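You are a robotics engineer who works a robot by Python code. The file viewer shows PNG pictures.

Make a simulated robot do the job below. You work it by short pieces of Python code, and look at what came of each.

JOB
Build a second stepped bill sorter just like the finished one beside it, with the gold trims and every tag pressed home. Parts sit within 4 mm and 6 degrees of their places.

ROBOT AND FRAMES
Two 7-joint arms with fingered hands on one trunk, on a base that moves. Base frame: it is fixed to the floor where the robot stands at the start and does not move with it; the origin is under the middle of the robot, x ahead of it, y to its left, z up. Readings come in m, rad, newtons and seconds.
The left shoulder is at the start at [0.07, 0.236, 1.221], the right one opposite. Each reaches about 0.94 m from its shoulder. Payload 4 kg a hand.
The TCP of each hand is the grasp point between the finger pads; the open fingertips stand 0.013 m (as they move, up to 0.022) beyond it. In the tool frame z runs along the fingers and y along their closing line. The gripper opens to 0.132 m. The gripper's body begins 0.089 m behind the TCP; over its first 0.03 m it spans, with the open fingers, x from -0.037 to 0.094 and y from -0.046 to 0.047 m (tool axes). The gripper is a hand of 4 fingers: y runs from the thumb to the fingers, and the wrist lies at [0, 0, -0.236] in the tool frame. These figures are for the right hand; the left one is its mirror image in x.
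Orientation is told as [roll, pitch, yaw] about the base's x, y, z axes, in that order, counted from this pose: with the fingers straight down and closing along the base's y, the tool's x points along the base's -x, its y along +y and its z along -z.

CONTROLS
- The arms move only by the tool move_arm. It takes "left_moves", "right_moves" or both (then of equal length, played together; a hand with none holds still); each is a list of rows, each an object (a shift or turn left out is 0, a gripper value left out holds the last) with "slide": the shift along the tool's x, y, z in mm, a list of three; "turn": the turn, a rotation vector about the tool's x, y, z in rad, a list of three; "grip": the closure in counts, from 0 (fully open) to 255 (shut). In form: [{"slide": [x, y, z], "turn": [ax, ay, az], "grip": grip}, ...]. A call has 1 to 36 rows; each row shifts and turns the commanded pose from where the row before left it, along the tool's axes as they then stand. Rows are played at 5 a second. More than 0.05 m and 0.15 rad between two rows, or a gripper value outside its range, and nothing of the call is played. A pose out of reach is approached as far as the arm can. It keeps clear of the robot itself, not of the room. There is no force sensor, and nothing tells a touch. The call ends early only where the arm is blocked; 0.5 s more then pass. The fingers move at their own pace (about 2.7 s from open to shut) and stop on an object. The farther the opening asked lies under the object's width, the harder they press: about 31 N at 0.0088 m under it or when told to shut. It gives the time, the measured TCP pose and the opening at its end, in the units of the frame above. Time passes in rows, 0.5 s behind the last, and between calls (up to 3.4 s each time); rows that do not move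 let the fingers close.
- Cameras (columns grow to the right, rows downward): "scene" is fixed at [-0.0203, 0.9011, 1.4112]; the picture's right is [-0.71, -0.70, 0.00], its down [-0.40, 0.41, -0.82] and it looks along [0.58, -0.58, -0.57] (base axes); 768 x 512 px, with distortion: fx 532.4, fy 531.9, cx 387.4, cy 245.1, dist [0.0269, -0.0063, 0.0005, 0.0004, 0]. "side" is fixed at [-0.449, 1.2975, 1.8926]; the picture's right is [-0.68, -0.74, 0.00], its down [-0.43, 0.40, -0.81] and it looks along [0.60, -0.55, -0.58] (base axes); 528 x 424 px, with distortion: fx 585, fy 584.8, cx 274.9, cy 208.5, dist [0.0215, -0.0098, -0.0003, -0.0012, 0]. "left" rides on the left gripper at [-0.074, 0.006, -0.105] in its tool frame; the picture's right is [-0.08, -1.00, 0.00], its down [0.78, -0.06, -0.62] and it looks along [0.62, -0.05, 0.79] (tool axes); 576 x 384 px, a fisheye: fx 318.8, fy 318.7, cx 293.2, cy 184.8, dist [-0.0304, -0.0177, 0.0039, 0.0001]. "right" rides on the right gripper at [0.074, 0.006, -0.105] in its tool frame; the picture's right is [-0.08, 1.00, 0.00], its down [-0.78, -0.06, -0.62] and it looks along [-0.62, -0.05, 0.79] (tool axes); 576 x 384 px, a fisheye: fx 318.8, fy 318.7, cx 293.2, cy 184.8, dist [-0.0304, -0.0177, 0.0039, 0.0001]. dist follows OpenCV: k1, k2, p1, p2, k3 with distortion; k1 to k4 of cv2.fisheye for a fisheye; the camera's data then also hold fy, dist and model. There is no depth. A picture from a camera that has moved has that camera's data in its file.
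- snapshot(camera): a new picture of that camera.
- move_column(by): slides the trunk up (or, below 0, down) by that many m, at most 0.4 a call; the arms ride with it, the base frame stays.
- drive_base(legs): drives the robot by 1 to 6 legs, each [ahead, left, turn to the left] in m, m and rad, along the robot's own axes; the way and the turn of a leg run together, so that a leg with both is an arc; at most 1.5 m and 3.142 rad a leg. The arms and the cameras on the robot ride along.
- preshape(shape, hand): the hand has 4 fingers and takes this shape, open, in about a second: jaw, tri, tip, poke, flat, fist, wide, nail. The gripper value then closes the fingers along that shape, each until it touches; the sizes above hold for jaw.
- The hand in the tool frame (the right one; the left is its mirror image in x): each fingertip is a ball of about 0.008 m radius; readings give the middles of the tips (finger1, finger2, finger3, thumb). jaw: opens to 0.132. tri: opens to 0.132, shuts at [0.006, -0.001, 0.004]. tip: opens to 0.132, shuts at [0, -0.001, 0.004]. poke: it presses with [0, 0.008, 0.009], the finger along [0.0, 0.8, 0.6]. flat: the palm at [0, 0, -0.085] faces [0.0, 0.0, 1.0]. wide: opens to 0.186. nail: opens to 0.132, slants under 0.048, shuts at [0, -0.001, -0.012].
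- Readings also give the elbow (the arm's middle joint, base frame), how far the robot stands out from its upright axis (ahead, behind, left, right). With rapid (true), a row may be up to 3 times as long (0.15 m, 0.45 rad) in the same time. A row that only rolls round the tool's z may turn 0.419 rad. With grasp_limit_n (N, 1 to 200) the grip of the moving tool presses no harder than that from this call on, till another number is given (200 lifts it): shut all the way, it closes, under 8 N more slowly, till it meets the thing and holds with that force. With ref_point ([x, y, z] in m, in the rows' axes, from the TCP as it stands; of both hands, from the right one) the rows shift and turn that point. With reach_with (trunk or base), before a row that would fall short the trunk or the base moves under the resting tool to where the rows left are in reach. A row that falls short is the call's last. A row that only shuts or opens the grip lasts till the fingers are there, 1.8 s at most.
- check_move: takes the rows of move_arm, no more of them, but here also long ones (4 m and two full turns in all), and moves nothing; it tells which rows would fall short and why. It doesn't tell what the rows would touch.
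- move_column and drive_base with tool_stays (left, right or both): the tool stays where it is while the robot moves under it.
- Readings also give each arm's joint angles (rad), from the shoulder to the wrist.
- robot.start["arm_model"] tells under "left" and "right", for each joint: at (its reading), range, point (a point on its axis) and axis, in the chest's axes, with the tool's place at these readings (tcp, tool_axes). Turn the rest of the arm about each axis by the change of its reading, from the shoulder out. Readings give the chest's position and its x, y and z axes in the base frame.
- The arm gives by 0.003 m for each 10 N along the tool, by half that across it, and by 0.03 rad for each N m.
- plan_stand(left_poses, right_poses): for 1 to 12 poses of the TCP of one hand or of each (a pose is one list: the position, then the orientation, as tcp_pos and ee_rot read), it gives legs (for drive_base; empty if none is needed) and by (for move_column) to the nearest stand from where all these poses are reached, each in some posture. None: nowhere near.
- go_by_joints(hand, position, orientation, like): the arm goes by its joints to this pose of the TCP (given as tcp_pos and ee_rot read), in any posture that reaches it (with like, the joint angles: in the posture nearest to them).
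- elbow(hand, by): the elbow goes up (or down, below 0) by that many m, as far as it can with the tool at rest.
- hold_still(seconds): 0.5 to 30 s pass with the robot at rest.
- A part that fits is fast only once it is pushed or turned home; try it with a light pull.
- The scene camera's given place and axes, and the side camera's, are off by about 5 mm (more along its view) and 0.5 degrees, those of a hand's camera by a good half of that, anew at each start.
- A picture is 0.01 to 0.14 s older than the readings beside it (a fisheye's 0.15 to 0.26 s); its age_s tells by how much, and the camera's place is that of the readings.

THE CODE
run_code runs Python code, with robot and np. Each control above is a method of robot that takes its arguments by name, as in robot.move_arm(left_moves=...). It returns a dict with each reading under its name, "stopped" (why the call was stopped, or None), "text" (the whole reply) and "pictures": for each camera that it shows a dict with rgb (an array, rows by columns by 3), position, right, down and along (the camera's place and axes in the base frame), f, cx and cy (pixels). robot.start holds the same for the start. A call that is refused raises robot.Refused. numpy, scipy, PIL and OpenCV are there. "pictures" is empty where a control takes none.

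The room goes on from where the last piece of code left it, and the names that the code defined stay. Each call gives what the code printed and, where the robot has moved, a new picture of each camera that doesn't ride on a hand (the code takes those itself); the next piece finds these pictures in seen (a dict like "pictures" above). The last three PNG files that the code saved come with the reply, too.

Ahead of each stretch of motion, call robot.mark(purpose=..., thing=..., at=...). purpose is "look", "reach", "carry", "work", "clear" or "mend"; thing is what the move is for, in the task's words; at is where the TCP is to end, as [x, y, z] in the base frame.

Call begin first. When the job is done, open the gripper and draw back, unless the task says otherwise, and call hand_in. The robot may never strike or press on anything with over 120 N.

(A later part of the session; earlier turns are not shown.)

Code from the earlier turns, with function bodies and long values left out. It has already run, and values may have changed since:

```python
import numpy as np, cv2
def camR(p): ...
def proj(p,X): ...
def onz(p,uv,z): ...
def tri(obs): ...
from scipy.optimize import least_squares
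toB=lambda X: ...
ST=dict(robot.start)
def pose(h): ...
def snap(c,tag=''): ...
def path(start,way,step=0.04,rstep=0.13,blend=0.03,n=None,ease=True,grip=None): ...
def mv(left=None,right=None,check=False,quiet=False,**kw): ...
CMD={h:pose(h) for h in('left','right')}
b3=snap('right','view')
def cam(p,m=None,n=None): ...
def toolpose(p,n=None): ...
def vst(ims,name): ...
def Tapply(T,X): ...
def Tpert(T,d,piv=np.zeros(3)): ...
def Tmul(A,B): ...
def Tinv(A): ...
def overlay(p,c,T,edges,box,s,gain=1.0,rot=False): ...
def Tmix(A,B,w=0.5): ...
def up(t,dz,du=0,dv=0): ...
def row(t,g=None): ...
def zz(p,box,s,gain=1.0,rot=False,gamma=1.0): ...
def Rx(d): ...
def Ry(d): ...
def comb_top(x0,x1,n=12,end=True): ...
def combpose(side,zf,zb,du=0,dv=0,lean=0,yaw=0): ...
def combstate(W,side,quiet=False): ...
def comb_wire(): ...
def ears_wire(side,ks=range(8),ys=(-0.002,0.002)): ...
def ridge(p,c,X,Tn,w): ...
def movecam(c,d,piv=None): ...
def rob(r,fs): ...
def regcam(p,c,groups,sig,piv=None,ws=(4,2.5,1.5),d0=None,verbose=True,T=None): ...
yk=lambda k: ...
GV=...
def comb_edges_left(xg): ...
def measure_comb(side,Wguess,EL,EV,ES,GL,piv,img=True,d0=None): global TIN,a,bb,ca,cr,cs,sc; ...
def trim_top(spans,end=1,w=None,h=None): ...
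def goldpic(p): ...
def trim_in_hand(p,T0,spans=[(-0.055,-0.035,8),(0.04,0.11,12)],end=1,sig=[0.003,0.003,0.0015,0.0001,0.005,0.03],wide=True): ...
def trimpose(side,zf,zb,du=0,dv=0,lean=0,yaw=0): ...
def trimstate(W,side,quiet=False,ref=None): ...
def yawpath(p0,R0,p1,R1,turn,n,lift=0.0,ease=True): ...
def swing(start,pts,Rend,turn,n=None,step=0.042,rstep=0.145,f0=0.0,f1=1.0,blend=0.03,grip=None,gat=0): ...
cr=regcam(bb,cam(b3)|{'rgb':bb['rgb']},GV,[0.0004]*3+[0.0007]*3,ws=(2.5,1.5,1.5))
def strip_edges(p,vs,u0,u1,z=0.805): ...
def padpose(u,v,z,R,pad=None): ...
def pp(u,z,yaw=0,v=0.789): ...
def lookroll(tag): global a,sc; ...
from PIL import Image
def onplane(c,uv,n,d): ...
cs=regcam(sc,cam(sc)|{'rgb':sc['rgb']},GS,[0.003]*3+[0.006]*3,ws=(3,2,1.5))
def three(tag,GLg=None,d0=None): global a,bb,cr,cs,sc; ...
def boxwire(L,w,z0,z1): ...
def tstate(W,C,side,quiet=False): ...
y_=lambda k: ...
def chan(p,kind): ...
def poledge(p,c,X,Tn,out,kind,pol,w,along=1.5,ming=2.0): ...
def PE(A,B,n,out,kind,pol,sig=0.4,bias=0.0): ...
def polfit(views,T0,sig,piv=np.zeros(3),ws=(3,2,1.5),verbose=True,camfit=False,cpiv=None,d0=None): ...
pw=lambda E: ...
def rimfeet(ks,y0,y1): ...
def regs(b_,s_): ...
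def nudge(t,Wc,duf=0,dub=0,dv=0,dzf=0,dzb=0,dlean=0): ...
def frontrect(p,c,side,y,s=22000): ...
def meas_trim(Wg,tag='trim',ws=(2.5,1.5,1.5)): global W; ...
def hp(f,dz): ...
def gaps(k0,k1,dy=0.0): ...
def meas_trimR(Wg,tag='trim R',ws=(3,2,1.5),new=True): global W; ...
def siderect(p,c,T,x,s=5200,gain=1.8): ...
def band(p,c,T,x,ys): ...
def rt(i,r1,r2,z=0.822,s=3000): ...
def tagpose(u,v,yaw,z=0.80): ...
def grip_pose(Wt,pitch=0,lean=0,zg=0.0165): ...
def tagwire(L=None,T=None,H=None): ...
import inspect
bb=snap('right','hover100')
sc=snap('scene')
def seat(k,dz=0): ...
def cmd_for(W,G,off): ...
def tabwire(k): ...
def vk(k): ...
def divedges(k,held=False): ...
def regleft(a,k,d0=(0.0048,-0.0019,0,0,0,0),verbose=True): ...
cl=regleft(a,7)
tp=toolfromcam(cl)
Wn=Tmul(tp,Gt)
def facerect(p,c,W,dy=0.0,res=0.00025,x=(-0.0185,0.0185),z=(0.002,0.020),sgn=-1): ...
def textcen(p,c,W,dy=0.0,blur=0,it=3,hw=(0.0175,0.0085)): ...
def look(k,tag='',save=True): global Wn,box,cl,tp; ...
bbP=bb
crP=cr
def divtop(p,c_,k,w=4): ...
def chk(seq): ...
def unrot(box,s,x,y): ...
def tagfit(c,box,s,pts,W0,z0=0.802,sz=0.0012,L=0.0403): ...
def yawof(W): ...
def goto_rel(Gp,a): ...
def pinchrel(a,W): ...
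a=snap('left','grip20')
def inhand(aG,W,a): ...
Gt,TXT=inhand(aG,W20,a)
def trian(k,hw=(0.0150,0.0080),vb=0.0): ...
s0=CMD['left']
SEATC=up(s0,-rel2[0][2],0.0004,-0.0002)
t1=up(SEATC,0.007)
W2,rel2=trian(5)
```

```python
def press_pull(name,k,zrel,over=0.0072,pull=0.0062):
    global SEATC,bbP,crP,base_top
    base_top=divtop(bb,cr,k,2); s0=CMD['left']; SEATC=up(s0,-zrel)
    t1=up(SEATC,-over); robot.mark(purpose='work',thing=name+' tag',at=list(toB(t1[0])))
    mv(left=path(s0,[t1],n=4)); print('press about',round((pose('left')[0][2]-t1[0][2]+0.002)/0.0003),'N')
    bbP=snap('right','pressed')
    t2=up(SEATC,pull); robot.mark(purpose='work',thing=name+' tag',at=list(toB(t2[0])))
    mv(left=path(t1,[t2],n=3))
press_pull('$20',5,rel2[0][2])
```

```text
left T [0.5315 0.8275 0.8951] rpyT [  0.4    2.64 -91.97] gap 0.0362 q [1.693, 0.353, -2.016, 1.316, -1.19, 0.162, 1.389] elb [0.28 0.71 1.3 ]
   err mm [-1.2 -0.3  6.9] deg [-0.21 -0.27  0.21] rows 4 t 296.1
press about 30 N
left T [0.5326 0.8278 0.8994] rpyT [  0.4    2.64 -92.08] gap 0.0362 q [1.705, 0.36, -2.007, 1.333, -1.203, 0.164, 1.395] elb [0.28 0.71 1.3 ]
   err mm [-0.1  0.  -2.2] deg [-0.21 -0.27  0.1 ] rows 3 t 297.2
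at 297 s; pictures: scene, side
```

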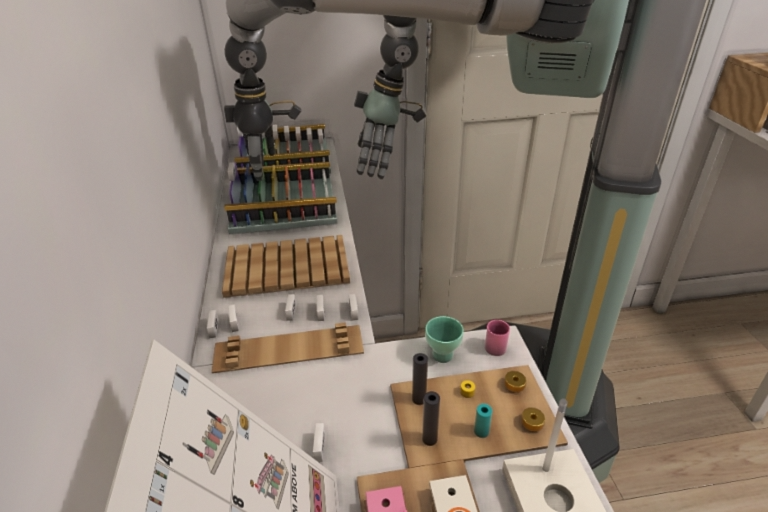

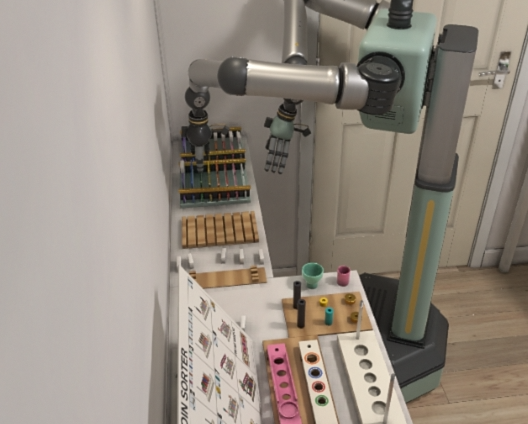

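```python
def pullcheck(k,hw=(0.015,0.008)):
    global crP
    three('pull'); crP=regcam(bbP,cam(b3)|{'rgb':bbP['rgb']},GV,[0.0004]*3+[0.0007]*3,ws=(2.5,1.5,1.5),verbose=False)
    t0=textcen(bbP,crP,seat(k),0,0,hw=hw)[0]; t1=textcen(bb,cr,seat(k,0.003),0,0,hw=hw)[0]+[0,0.003]
    d0=divtop(bbP,crP,k,2); 
    X=np.vstack([Tapply(seat(k,t1[1]-t0[1]),np.linspace((s*0.045,0.002,0),(s*0.066,0.002,0),8)) for s in(-1,1)])
    print('print pressed',np.round(t0*1000,2),'pulled',np.round(t1*1000,2),'divider before',base_top,'pressed',d0,'pulled',divtop(bb,cr,k,4))
    uv=proj(cr,seat(k,0.008)[0][None])[0]; x,y=int(uv[0]),int(uv[1]); h=int(90*0.4/np.linalg.norm(cr['position']-seat(k)[0])); b=(x-h,y-h*2//5,x+h,y+h*2//5)
    s=1400/(2*h); vst([zz(bbP,b,s,1.3,True),zz(bb,b,s,1.3,True)],'z2.png')
pullcheck(5)
```

```text
viewer [ 0.34 -0.23  0.5   0.17  0.16 -0.54] scene [ 1.34  0.19  0.23  0.05 -0.03 -0.51]
print pressed [-0.75 10.76] pulled [-1.06 15.2 ] divider before [0.26 0.38] pressed [0.07 0.21] pulled [4.56 3.64]
at 297 s; pictures: z2.png
```

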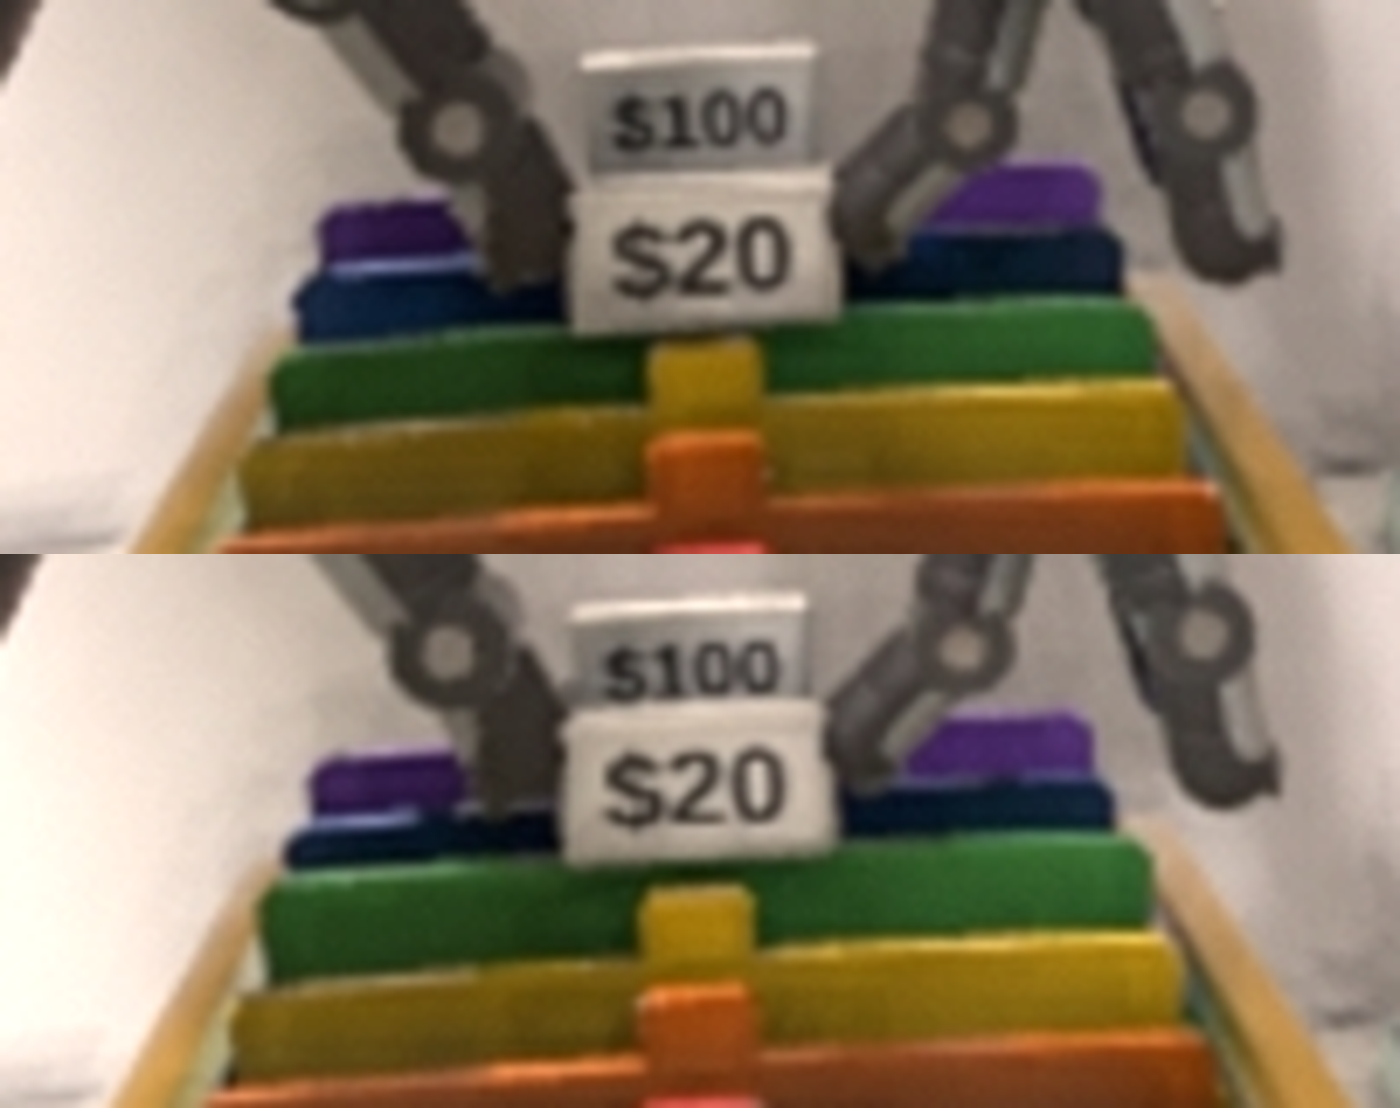

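```python
Wt=tagpose(-0.1040,0.7455,-1.5,z=0.802)
Gp=grip_pose(Wt,15,0); HV=up(Gp,0.036,0.004,0.001)
s0=up(SEATC,0.0008); GO=164
pre=[row(s0),row(s0,GO)]
seq=path(s0,[up(s0,0.040),(np.array([0.43,0.815,0.94]),s0[1]),(np.array([0.15,0.78,0.895]),Tmix(s0,HV,0.6)[1]),up(HV,0.015,0.035,0.004),HV],step=0.046,blend=0.04)
print(len(seq),chk(pre+seq)); print(chk(pre+seq+path(HV,[Gp],n=2)))
print(np.round([r[0] for r in seq],3))
```

```text
16 every row is in reach
every row is in reach
[[ 0.533  0.828  0.919]
 [ 0.504  0.824  0.937]
 [ 0.459  0.819  0.939]
 [ 0.414  0.813  0.937]
 [ 0.369  0.807  0.93 ]
 [ 0.324  0.802  0.923]
 [ 0.28   0.796  0.916]
 [ 0.235  0.791  0.909]
 [ 0.19   0.785  0.901]
 [ 0.145  0.779  0.895]
 [ 0.1    0.773  0.89 ]
 [ 0.055  0.766  0.886]
 [ 0.01   0.76   0.882]
 [-0.035  0.753  0.877]
 [-0.079  0.748  0.868]
 [-0.1    0.745  0.859]]
at 297 s; pictures: scene, side
```

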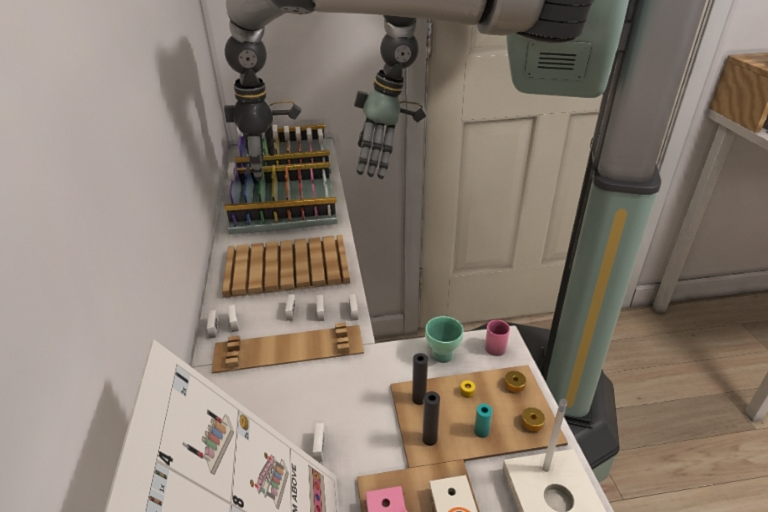

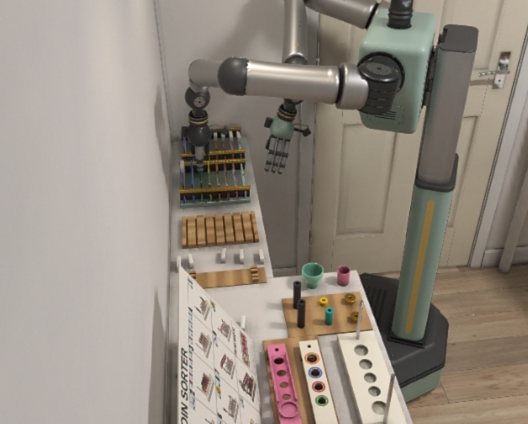

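```python
def release(name,GO):
    s0=up(SEATC,0.0008); robot.mark(purpose='clear',thing=name+' tag',at=list(toB(s0[0])))
    mv(left=[row(s0),row(s0,GO)]); return s0
s0=release('$20',GO); print(ST['left_fingertips'])
s1=up(s0,0.014)
seq=[row(s1)]+path(s1,[up(s0,0.044),(np.array([0.43,0.815,0.94]),s0[1]),(np.array([0.15,0.78,0.895]),Tmix(s0,HV,0.6)[1]),up(HV,0.015,0.035,0.004),HV],step=0.046,blend=0.04)
t=chk(seq); print(t)
if ST['left_finger_gap']>0.044 and t.startswith('every'):
    robot.mark(purpose='reach',thing='$50 tag',at=list(toB(Gp[0])))
    mv(left=seq)
```

```text
left T [0.5335 0.8265 0.8952] rpyT [  0.4    2.46 -91.91] gap 0.0471 q [1.695, 0.356, -2.009, 1.325, -1.197, 0.161, 1.389] elb [0.28 0.71 1.3 ]
   err mm [ 0.9 -1.3 -1. ] deg [-0.38 -0.26  0.27] rows 2 t 298.9
[[-0.0225, 0.0947, -0.0056], [0.0002, 0.031, 0.0049], [0.0228, 0.0931, -0.0051], [-0.0002, -0.0329, 0.003]]
every row is in reach
left T [-0.0998  0.7422  0.8578] rpyT [ -0.    14.84 -91.22] gap 0.0471 q [1.869, 2.068, -2.04, 1.716, -1.122, -0.187, 0.042] elb [-0.12  0.38  1.22]
   err mm [-0.3 -3.  -1.5] deg [-0.16  0.    0.28] rows 17 t 302.9
at 303 s; pictures: scene, side
```

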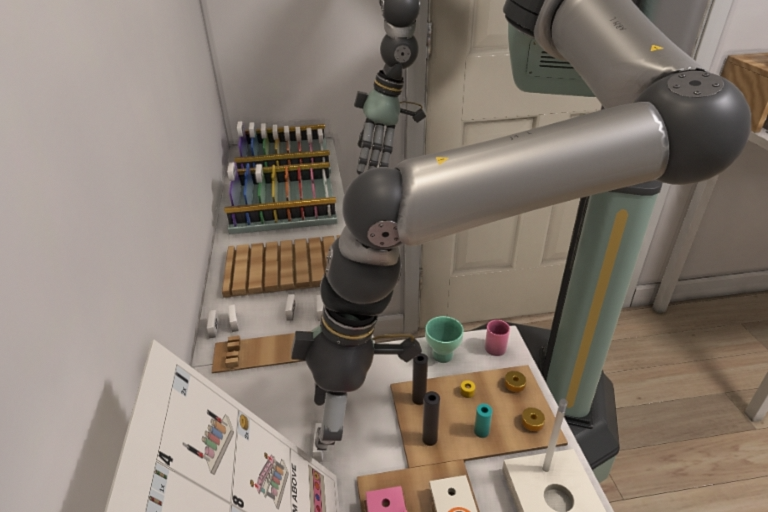

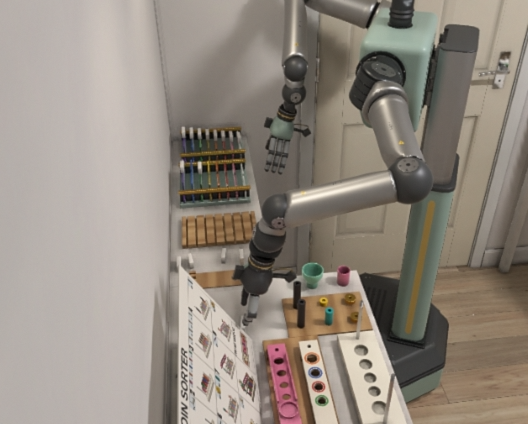

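```python
three('hover50'); c=cam(a); print(toolpose(a)[0],ST['left_fingertips'])
W50=tagpose(-0.1040,0.7455,-6.5,z=0.802); bx1=(190,70,430,230)
vst([overlay(a,c,[W50],[tagwire()],bx1,5,rot=True),zz(a,bx1,5,rot=True)],'z1.png')
Image.fromarray(a['rgb']).rotate(180).resize((1152,768),Image.LANCZOS).save('z2.png')
zz(sc,(260,300,460,480),6).save('z3.png'); print(divtop(bb,cr,5,2),textcen(bb,cr,seat(5),0,0,hw=(0.015,0.008))[0])
```

```text
viewer [-0.19 -0.21  0.25  0.04  0.32 -0.06] scene [ 1.67 -0.16  0.01 -0.   -0.02 -0.34]
[-0.1008  0.7406  0.8591] [[-0.0226, 0.1032, -0.0116], [0.0002, 0.031, 0.0049], [0.0224, 0.1034, -0.0119], [-0.0002, -0.0329, 0.003]]
[1.03 0.85] [0.0002 0.0119]
at 303 s; pictures: z1.png, z2.png, z3.png
```

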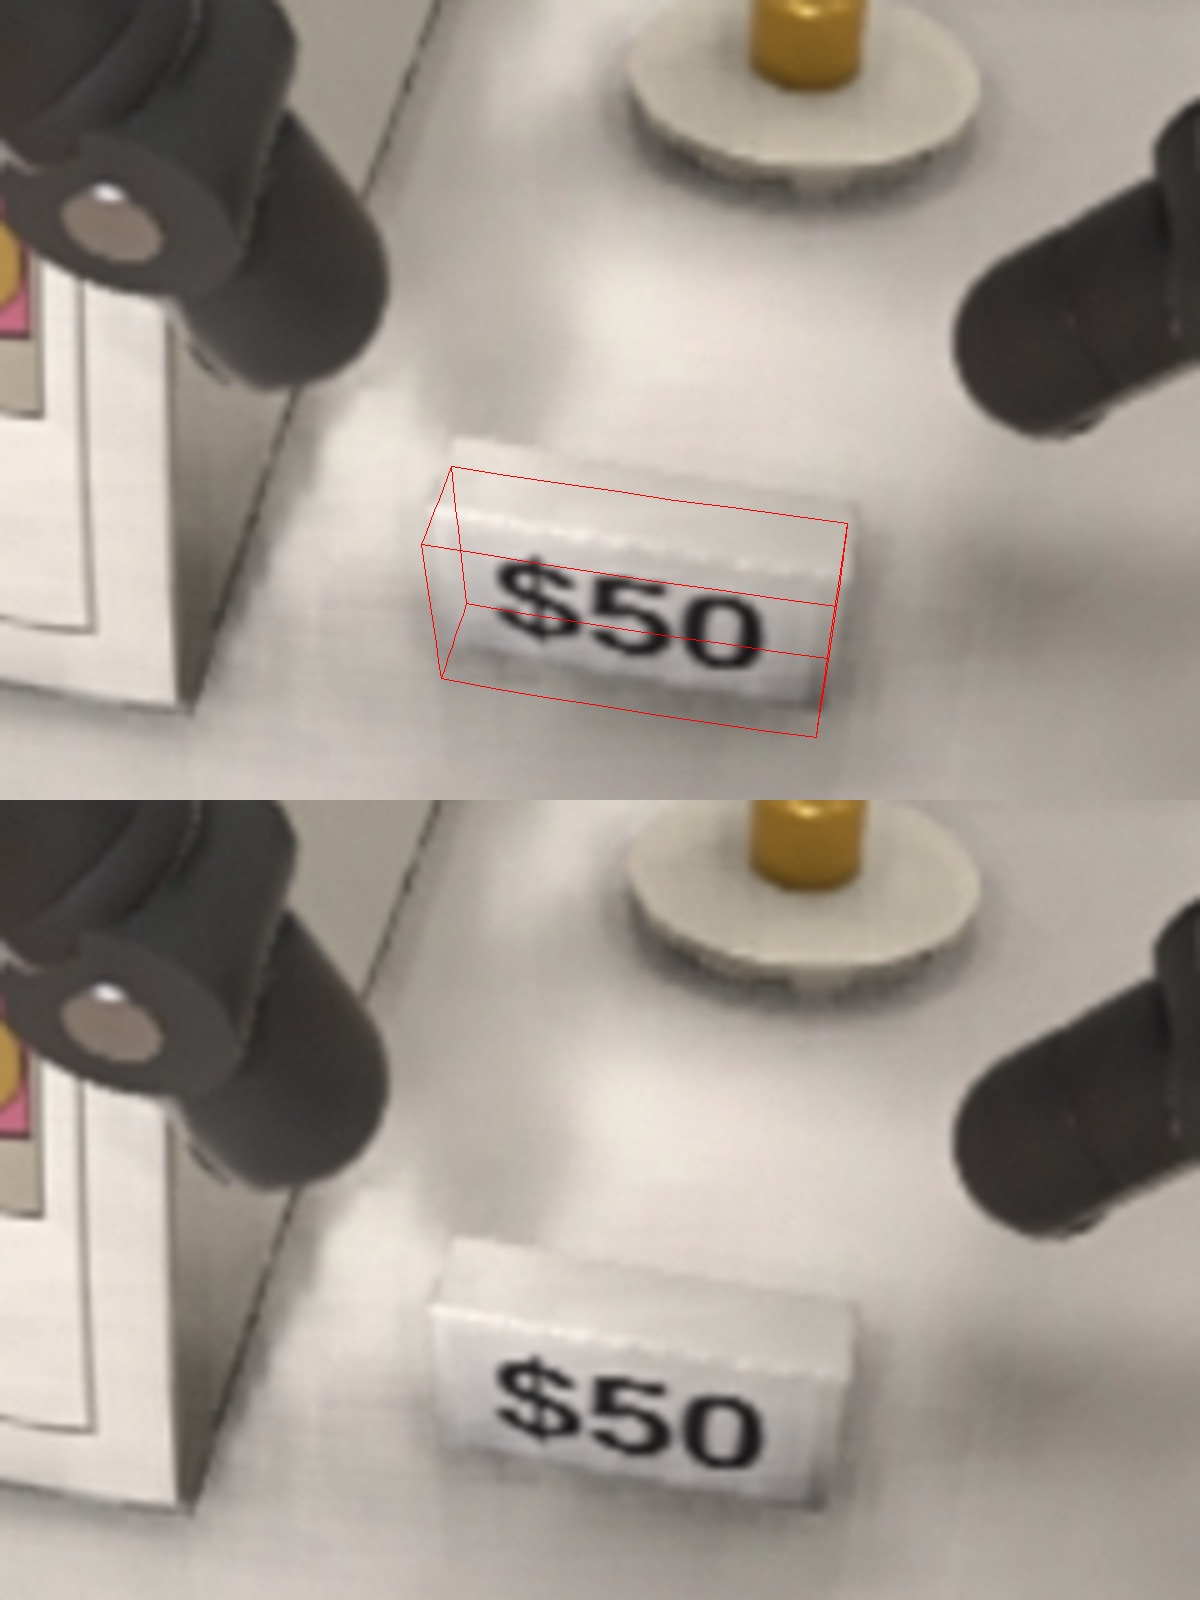

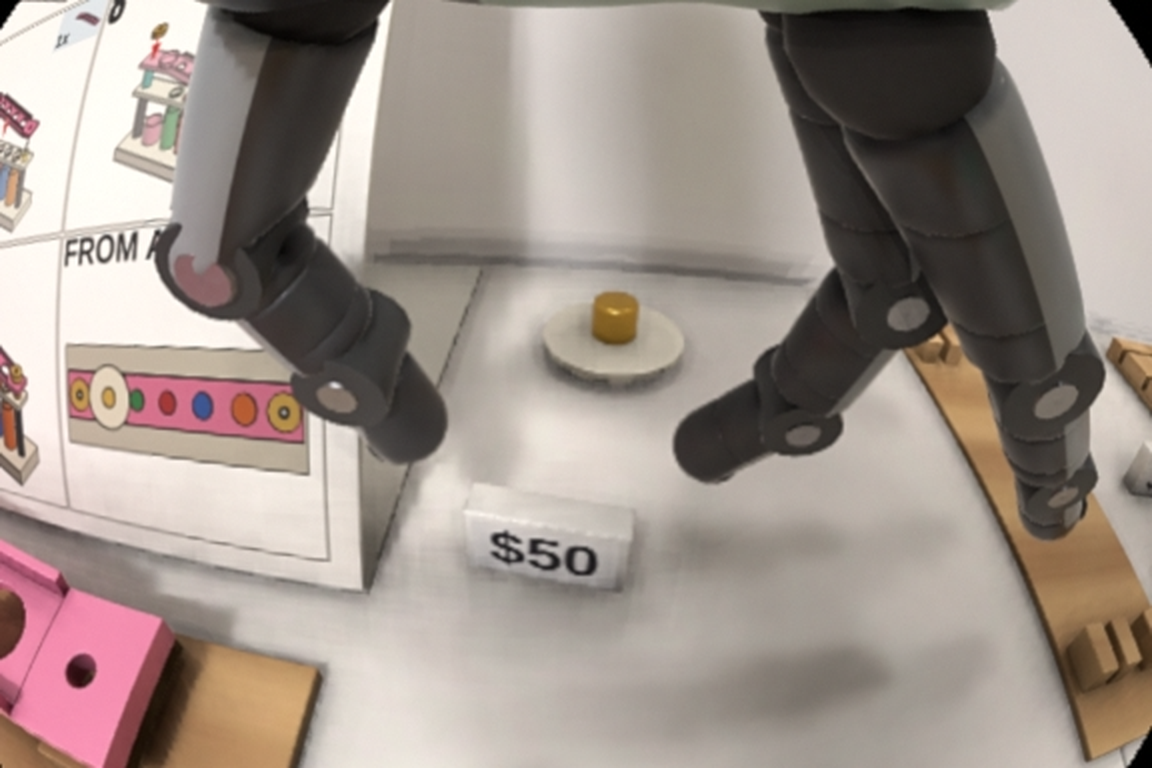

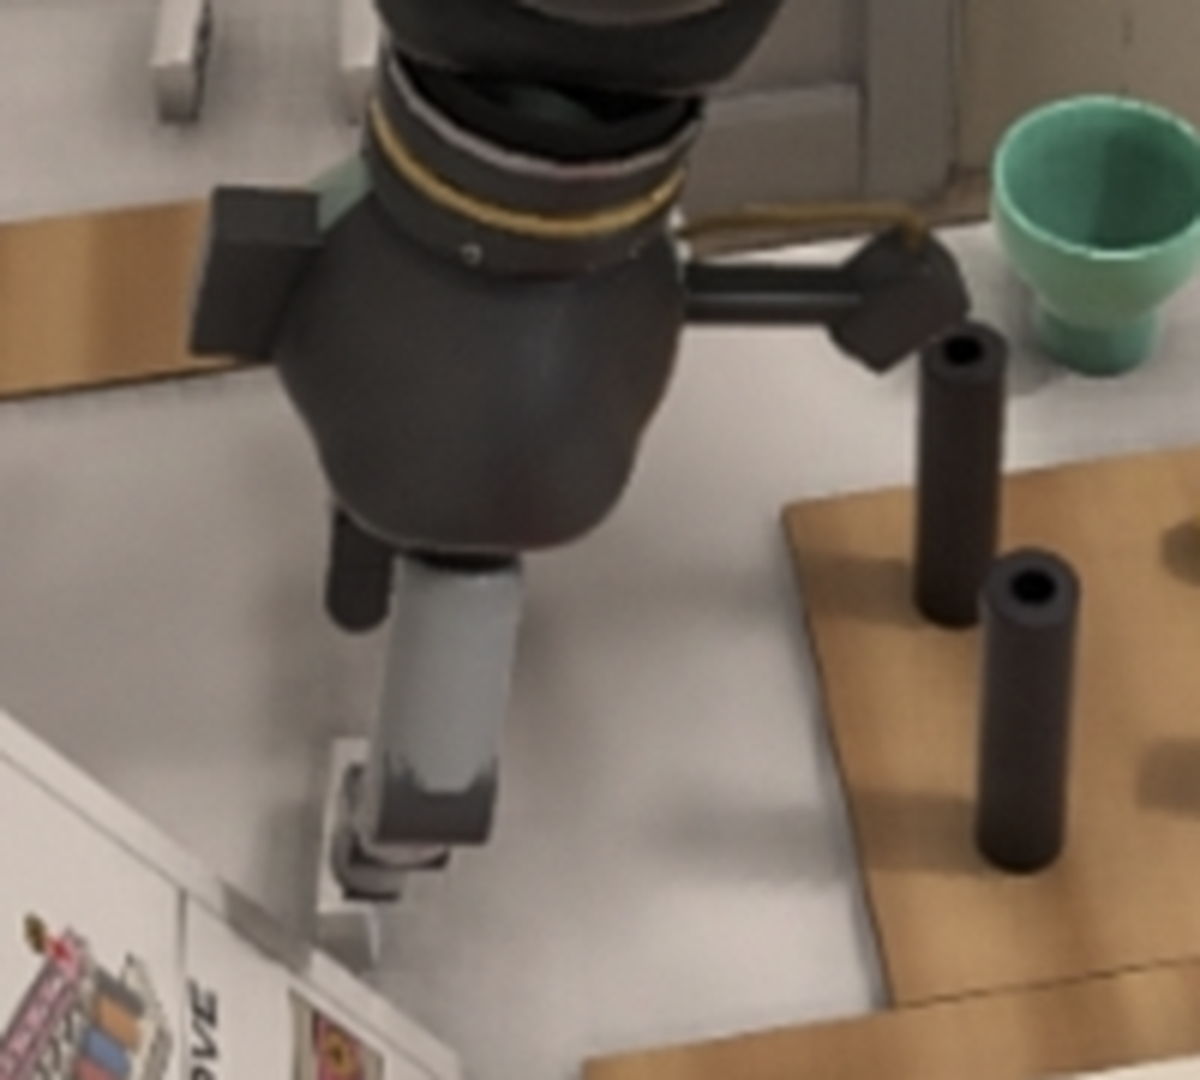

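```python
W50=tagfit(c,bx1,5,dict(tbl=(455,438),tbr=(858,505),tfr=(848,578),tfl=(430,507),bfr=(822,706)),W50)
zt=W50[0][2]
pc=onz(c,unrot(bx1,5,180,708),zt+0.001)[0]; print('corner',pc,onz(c,unrot(bx1,5,193,712),zt)[0],onz(c,unrot(bx1,5,440,0),zt)[0])
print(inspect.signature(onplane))
def ray(c,uv):
    p=onz(c,uv,c['position'][2]-0.1)[0]; d=p-c['position']; return d/np.linalg.norm(d)
def hit(c,uv,n,d0):
    r=ray(c,uv); n=np.array(n,float); return c['position']+r*(d0-n@c['position'])/(n@r)
full=(0,0,576,384)
pe=hit(c,unrot(full,2,368,235),[1,0,0],pc[0]); print('edge point',pe,'slope',np.degrees(np.arctan2(pe[2]-pc[2],pe[1]-pc[1])))
tp_=toolpose(a); ex=tp_[1][:,0]
def intool(uv,x): return Tapply(Tinv(tp_),hit(c,uv,ex,ex@tp_[0]+x))
J2=intool(unrot(bx1,5,112,225),-0.0095); J1=intool(unrot(full,2,205,282),-0.011); print(J2,J1,'rim',intool(unrot(bx1,5,0,215),-0.009),intool(unrot(bx1,5,130,293),-0.009))
```

```text
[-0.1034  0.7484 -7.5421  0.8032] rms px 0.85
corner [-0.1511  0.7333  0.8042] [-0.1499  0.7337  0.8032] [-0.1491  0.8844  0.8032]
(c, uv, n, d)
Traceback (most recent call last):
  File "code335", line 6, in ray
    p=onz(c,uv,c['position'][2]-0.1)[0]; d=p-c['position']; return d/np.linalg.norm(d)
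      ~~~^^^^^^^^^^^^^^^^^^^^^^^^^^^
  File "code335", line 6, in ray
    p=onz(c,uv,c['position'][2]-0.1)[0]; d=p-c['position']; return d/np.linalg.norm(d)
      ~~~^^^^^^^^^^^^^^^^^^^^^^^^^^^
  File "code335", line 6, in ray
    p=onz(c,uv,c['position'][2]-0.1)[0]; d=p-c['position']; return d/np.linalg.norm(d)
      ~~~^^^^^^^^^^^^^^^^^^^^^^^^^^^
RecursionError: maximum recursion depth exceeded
at 303 s; pictures: none, as the robot has not moved
```

```python
import dis, gc, types
old=[o for o in gc.get_objects() if isinstance(o,types.FunctionType) and o.__name__=='ray']
print([(o.__code__.co_filename,o.__code__.co_firstlineno) for o in old])
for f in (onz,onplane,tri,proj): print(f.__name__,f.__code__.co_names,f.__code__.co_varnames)
dis.dis(onz); dis.dis(onplane)
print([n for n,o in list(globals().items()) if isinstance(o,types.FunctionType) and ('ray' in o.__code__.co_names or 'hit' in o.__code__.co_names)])
print(c['model'],c['dist'],sc['model'],sc['dist'])
```

```text
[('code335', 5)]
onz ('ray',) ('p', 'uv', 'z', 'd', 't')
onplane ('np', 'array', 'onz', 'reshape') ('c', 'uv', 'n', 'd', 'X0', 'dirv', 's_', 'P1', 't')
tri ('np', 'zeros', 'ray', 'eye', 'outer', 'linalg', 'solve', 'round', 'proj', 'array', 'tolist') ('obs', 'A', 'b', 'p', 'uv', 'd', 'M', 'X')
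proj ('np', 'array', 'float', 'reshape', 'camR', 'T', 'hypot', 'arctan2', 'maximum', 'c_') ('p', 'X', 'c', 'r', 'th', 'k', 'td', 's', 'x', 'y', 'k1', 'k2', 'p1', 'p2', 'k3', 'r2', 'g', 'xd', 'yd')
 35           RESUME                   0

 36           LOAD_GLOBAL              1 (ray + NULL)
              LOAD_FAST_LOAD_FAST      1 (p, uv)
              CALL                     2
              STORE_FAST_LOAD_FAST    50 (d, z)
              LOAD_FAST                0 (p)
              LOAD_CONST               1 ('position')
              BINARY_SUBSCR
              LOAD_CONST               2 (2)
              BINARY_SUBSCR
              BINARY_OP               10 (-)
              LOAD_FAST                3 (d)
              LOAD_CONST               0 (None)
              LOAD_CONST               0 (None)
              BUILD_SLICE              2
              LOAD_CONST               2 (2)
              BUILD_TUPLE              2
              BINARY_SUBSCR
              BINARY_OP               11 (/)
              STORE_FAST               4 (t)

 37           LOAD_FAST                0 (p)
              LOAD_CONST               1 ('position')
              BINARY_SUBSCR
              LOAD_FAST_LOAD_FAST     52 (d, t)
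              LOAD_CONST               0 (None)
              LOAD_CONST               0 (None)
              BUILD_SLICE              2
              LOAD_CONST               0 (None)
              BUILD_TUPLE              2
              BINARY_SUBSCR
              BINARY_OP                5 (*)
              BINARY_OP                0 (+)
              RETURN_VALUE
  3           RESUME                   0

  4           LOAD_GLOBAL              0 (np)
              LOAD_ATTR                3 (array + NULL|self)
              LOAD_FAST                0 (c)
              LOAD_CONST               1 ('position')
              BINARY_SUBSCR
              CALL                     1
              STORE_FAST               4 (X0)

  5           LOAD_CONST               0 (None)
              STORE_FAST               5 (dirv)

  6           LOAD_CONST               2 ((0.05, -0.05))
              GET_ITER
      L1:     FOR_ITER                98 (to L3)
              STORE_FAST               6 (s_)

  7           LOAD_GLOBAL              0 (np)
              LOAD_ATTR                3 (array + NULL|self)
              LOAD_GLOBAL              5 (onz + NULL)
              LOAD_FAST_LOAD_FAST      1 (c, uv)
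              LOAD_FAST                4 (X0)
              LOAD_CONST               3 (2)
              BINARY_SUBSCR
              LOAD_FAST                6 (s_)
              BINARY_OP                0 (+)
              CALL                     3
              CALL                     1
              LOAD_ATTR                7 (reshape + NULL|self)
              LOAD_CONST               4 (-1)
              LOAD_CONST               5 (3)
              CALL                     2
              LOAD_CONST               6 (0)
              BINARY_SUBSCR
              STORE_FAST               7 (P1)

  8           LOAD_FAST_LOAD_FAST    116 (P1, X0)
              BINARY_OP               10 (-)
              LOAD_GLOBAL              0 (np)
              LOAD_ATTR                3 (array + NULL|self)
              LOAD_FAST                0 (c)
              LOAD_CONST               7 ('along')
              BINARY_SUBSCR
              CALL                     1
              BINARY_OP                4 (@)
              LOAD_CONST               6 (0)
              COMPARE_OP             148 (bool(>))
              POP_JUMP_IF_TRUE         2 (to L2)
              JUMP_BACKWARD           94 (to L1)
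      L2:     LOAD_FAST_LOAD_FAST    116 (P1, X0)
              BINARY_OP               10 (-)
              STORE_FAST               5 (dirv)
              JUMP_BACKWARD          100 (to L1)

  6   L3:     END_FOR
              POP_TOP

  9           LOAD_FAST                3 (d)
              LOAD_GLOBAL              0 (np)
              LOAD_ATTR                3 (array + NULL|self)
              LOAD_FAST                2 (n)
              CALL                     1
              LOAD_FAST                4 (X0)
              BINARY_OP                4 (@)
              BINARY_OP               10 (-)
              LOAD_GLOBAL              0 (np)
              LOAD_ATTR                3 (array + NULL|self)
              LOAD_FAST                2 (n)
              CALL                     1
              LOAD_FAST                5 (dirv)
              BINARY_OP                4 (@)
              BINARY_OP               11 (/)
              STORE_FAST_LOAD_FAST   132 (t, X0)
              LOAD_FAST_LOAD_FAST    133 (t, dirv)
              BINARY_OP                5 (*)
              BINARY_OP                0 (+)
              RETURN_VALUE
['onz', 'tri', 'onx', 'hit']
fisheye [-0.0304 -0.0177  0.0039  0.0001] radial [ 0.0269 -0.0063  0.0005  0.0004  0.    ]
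at 303 s; pictures: none, as the robot has not moved
```

```python
def ray(p,uv):
    uv=np.array(uv,float).reshape(-1,2); xd=(uv[:,0]-p['cx'])/p['f']; yd=(uv[:,1]-p['cy'])/p['fy']; k=p['dist']
    if p['model']=='fisheye':
        td=np.hypot(xd,yd); th=td.copy()
        for i in range(30): th=td/(1+k[0]*th**2+k[1]*th**4+k[2]*th**6+k[3]*th**8)
        s=np.sin(th)/np.maximum(td,1e-9); d=np.c_[xd*s,yd*s,np.cos(th)]
    else:
        x,y=xd.copy(),yd.copy()
        for i in range(30):
            r2=x*x+y*y; g=1+k[0]*r2+k[1]*r2**2+k[4]*r2**3
            x,y=(xd-2*k[2]*x*y-k[3]*(r2+2*x*x))/g,(yd-k[2]*(r2+2*y*y)-2*k[3]*x*y)/g
        d=np.c_[x,y,np.ones(len(x))]; d/=np.linalg.norm(d,axis=1)[:,None]
    return d@camR(p)
for c_ in(c,cs): print(proj(c_,c_['position']+ray(c_,[(20,30),(400,300)])))
full=(0,0,576,384)
pe=onplane(c,unrot(full,2,368,235),[1,0,0],pc[0]); print('edge point',pe,'slope',np.degrees(np.arctan2(pe[2]-pc[2],pe[1]-pc[1])))
tp_=toolpose(a); ex=tp_[1][:,0]
def intool(uv,x): return Tapply(Tinv(tp_),onplane(c,uv,ex,ex@tp_[0]+x))
J2=intool(unrot(bx1,5,112,225),-0.0095); J1=intool(unrot(full,2,205,282),-0.011); print(J2,J1,'rim',intool(unrot(bx1,5,0,215),-0.009),intool(unrot(bx1,5,130,293),-0.009))
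```

```text
[[ 20.  30.]
 [400. 300.]]
[[ 20.  30.]
 [400. 300.]]
edge point [-0.1511  0.7811  0.8815] slope 58.2776636295777
[-0.0095 -0.0399 -0.0162] [-0.011  -0.0549 -0.0458] rim [-0.009  -0.0497 -0.0158] [-0.009  -0.0413 -0.007 ]
at 303 s; pictures: none, as the robot has not moved
```

```python
Gp=grip_pose(tagpose(W50[0][0]+0.0025,W50[0][1]-0.0005,yawof(W50)+5,W50[0][2]),18,-2.5,zg=0.017)
GC=goto_rel(Gp,a); print(Gp[0],GC[0])
robot.mark(purpose='reach',thing='$50 tag',at=list(toB(Gp[0])))
t1=up(GC,0.011,0,-0.001)
mv(left=path(CMD['left'],[t1],n=3))
```

```text
[-0.1003  0.7463  0.8249] [-0.099   0.7509  0.8252]
left T [-0.1003  0.747   0.8339] rpyT [ -2.06  17.76 -92.25] gap 0.0471 q [1.871, 2.077, -2.138, 1.73, -0.976, -0.241, 0.009] elb [-0.12  0.38  1.21]
   err mm [-1.3 -2.9 -2.3] deg [-0.26 -0.41  0.15] rows 3 t 304.1
at 304 s; pictures: scene, side
```

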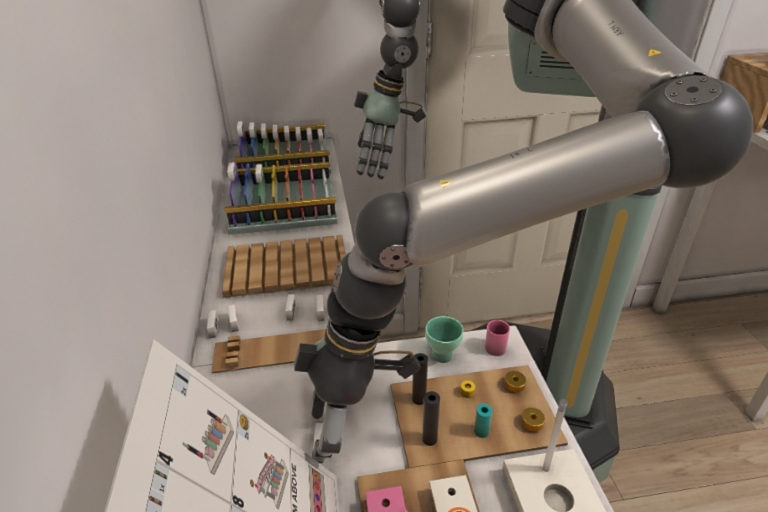

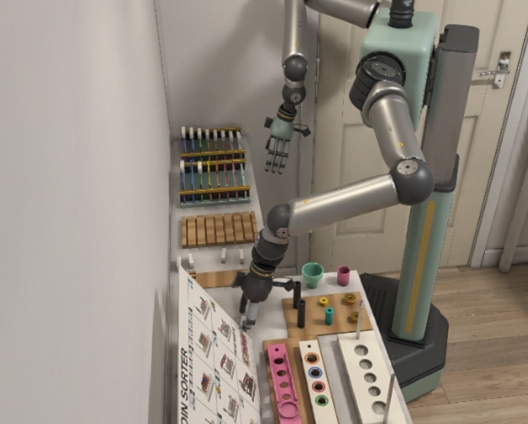

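```python
a=snap('left','near50'); c=cam(a); print(toolpose(a)[0]); sc=snap('scene')
bx1=(190,100,430,240)
vst([overlay(a,c,[W50],[tagwire()],bx1,5,rot=True),zz(a,bx1,5,rot=True)],'z1.png')
zz(sc,(270,320,460,490),6).save('z3.png')
```

```text
[-0.1001  0.7454  0.8337]
at 304 s; pictures: z1.png, z3.png
```

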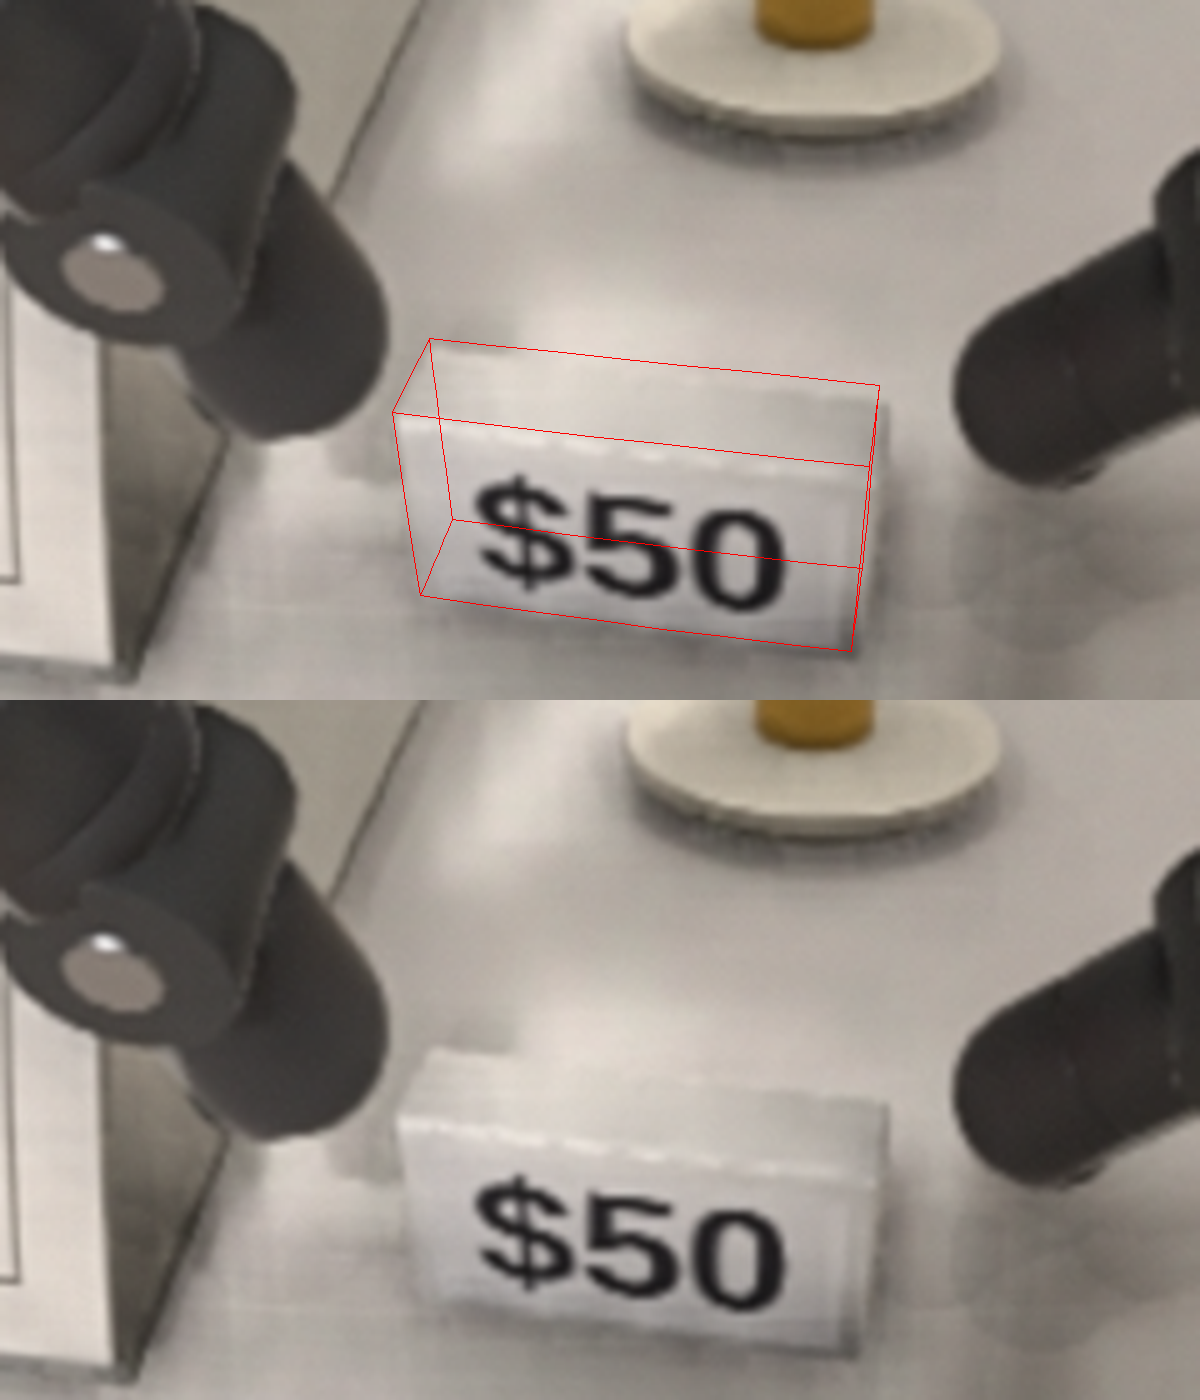

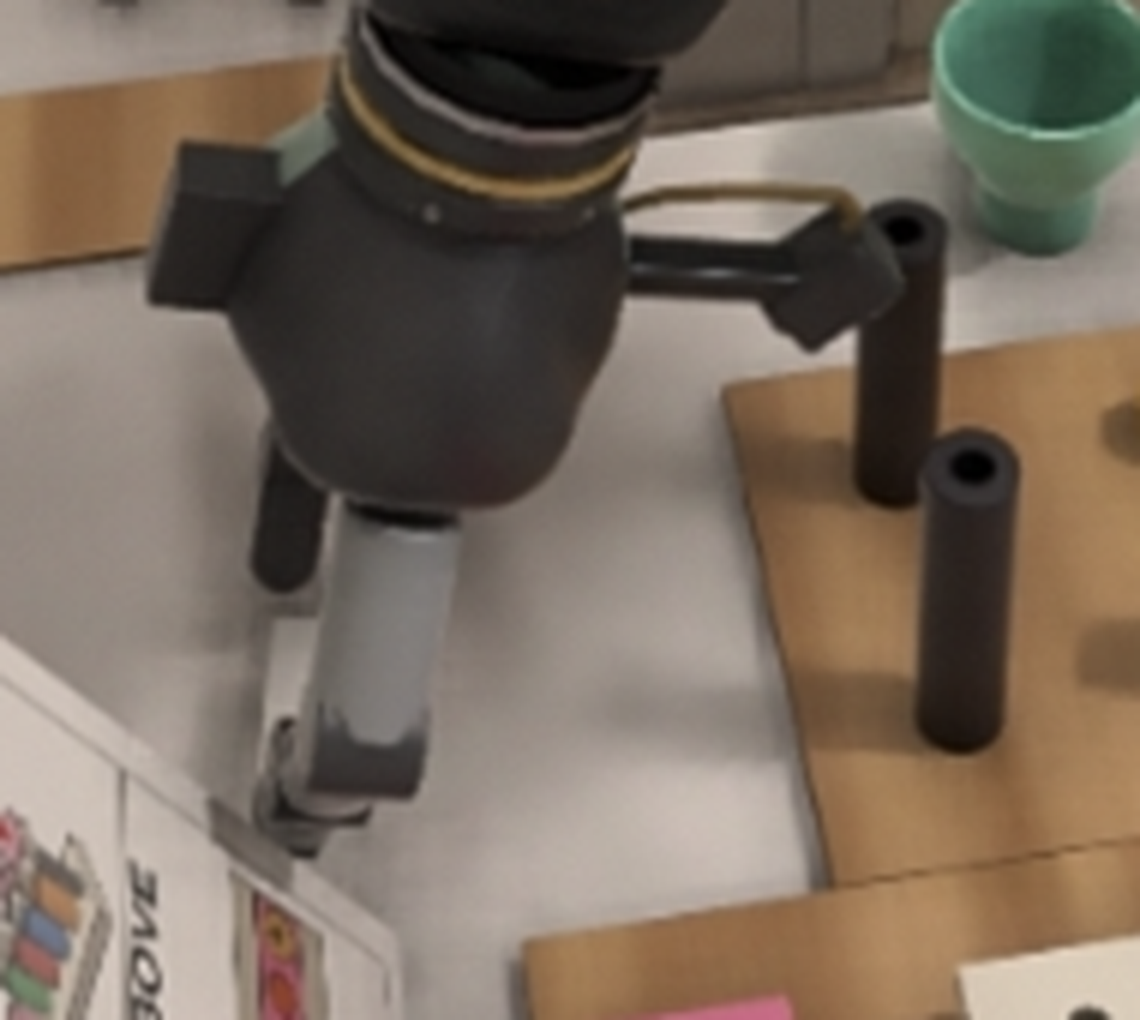

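```python
W50=tagfit(c,bx1,5,dict(tbl=(428,348),tbr=(888,403),tfr=(875,482),tfl=(398,415),bfr=(857,657)),W50)
r=pinchrel(a,W50)
d=W50[1]@(np.array([2.2,-0.3,17.0])-r)/1000; print(d)
t1=(CMD['left'][0]+d,CMD['left'][1])
mv(left=path(CMD['left'],[t1],n=2))
```

```text
[-0.103   0.748  -8.4276  0.8024] rms px 0.77
pinch centre in the tag frame [ 2.5 -0.7 26.6]
[-0.0002  0.0004 -0.0096]
left T [-0.1002  0.7468  0.824 ] rpyT [ -2.06  17.7  -92.2 ] gap 0.0471 q [1.874, 2.065, -2.176, 1.714, -0.941, -0.237, 0.003] elb [-0.12  0.38  1.22]
   err mm [-1.  -3.5 -2.6] deg [-0.31 -0.4   0.21] rows 2 t 304.9
at 305 s; pictures: scene, side
```

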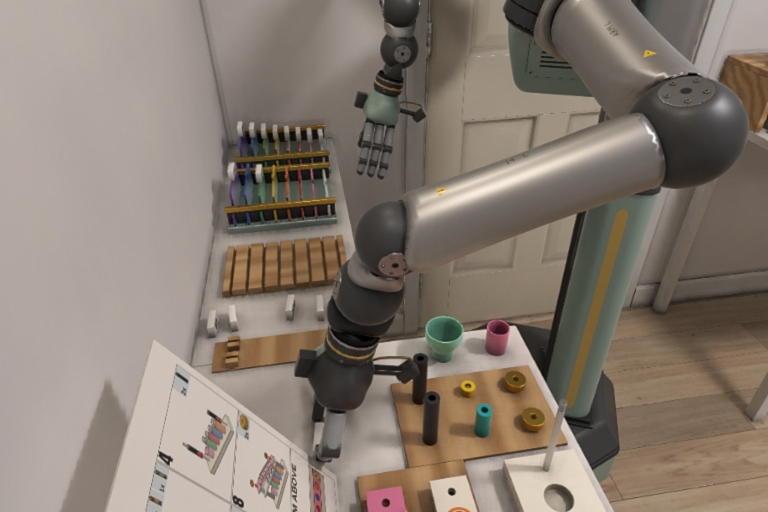

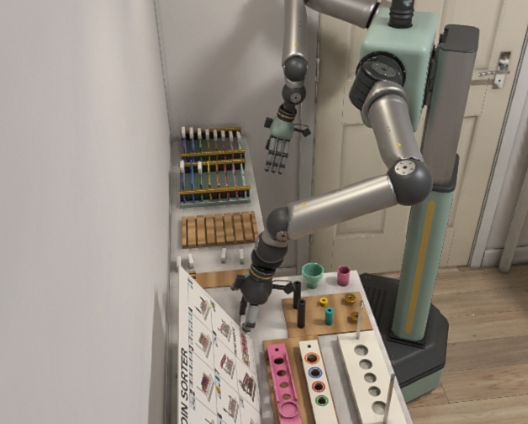

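```python
a0=a; a=snap('left','at50'); c=cam(a); print(toolpose(a)[0])
def follow(a0,W,a):
    """the same standing tag, found by its print in a new picture"""
    t0=textcen(a0,cam(a0),W,0,0.0007,hw=(0.015,0.008))[0]; c=cam(a)
    f=lambda x: (textcen(a,c,Tpert(W,np.array([x[0],x[1],0,0,0,0])),0,0.0007,hw=(0.015,0.008))[0]-t0)*1000
    x=least_squares(f,[0,0],x_scale=0.001,jac=lambda x: np.array([(f(x+d)-f(x-d))/0.0006 for d in np.eye(2)*0.0003]).T).x
    print('shift',np.round(x*1000,2),'text',np.round(t0*1000,2)); return Tpert(W,np.array([x[0],x[1],0,0,0,0])),t0
W50,TXT=follow(a0,W50,a); r=pinchrel(a,W50)
vst([overlay(a,c,[W50],[tagwire()],bx1,5,rot=True),zz(a,bx1,5,rot=True)],'z1.png')
```

```text
[-0.1     0.7463  0.8232]
shift [ 1.58 -4.18] text [ 0.5  10.33]
pinch centre in the tag frame [ 0.8  4.4 16.1]
at 305 s; pictures: z1.png
```

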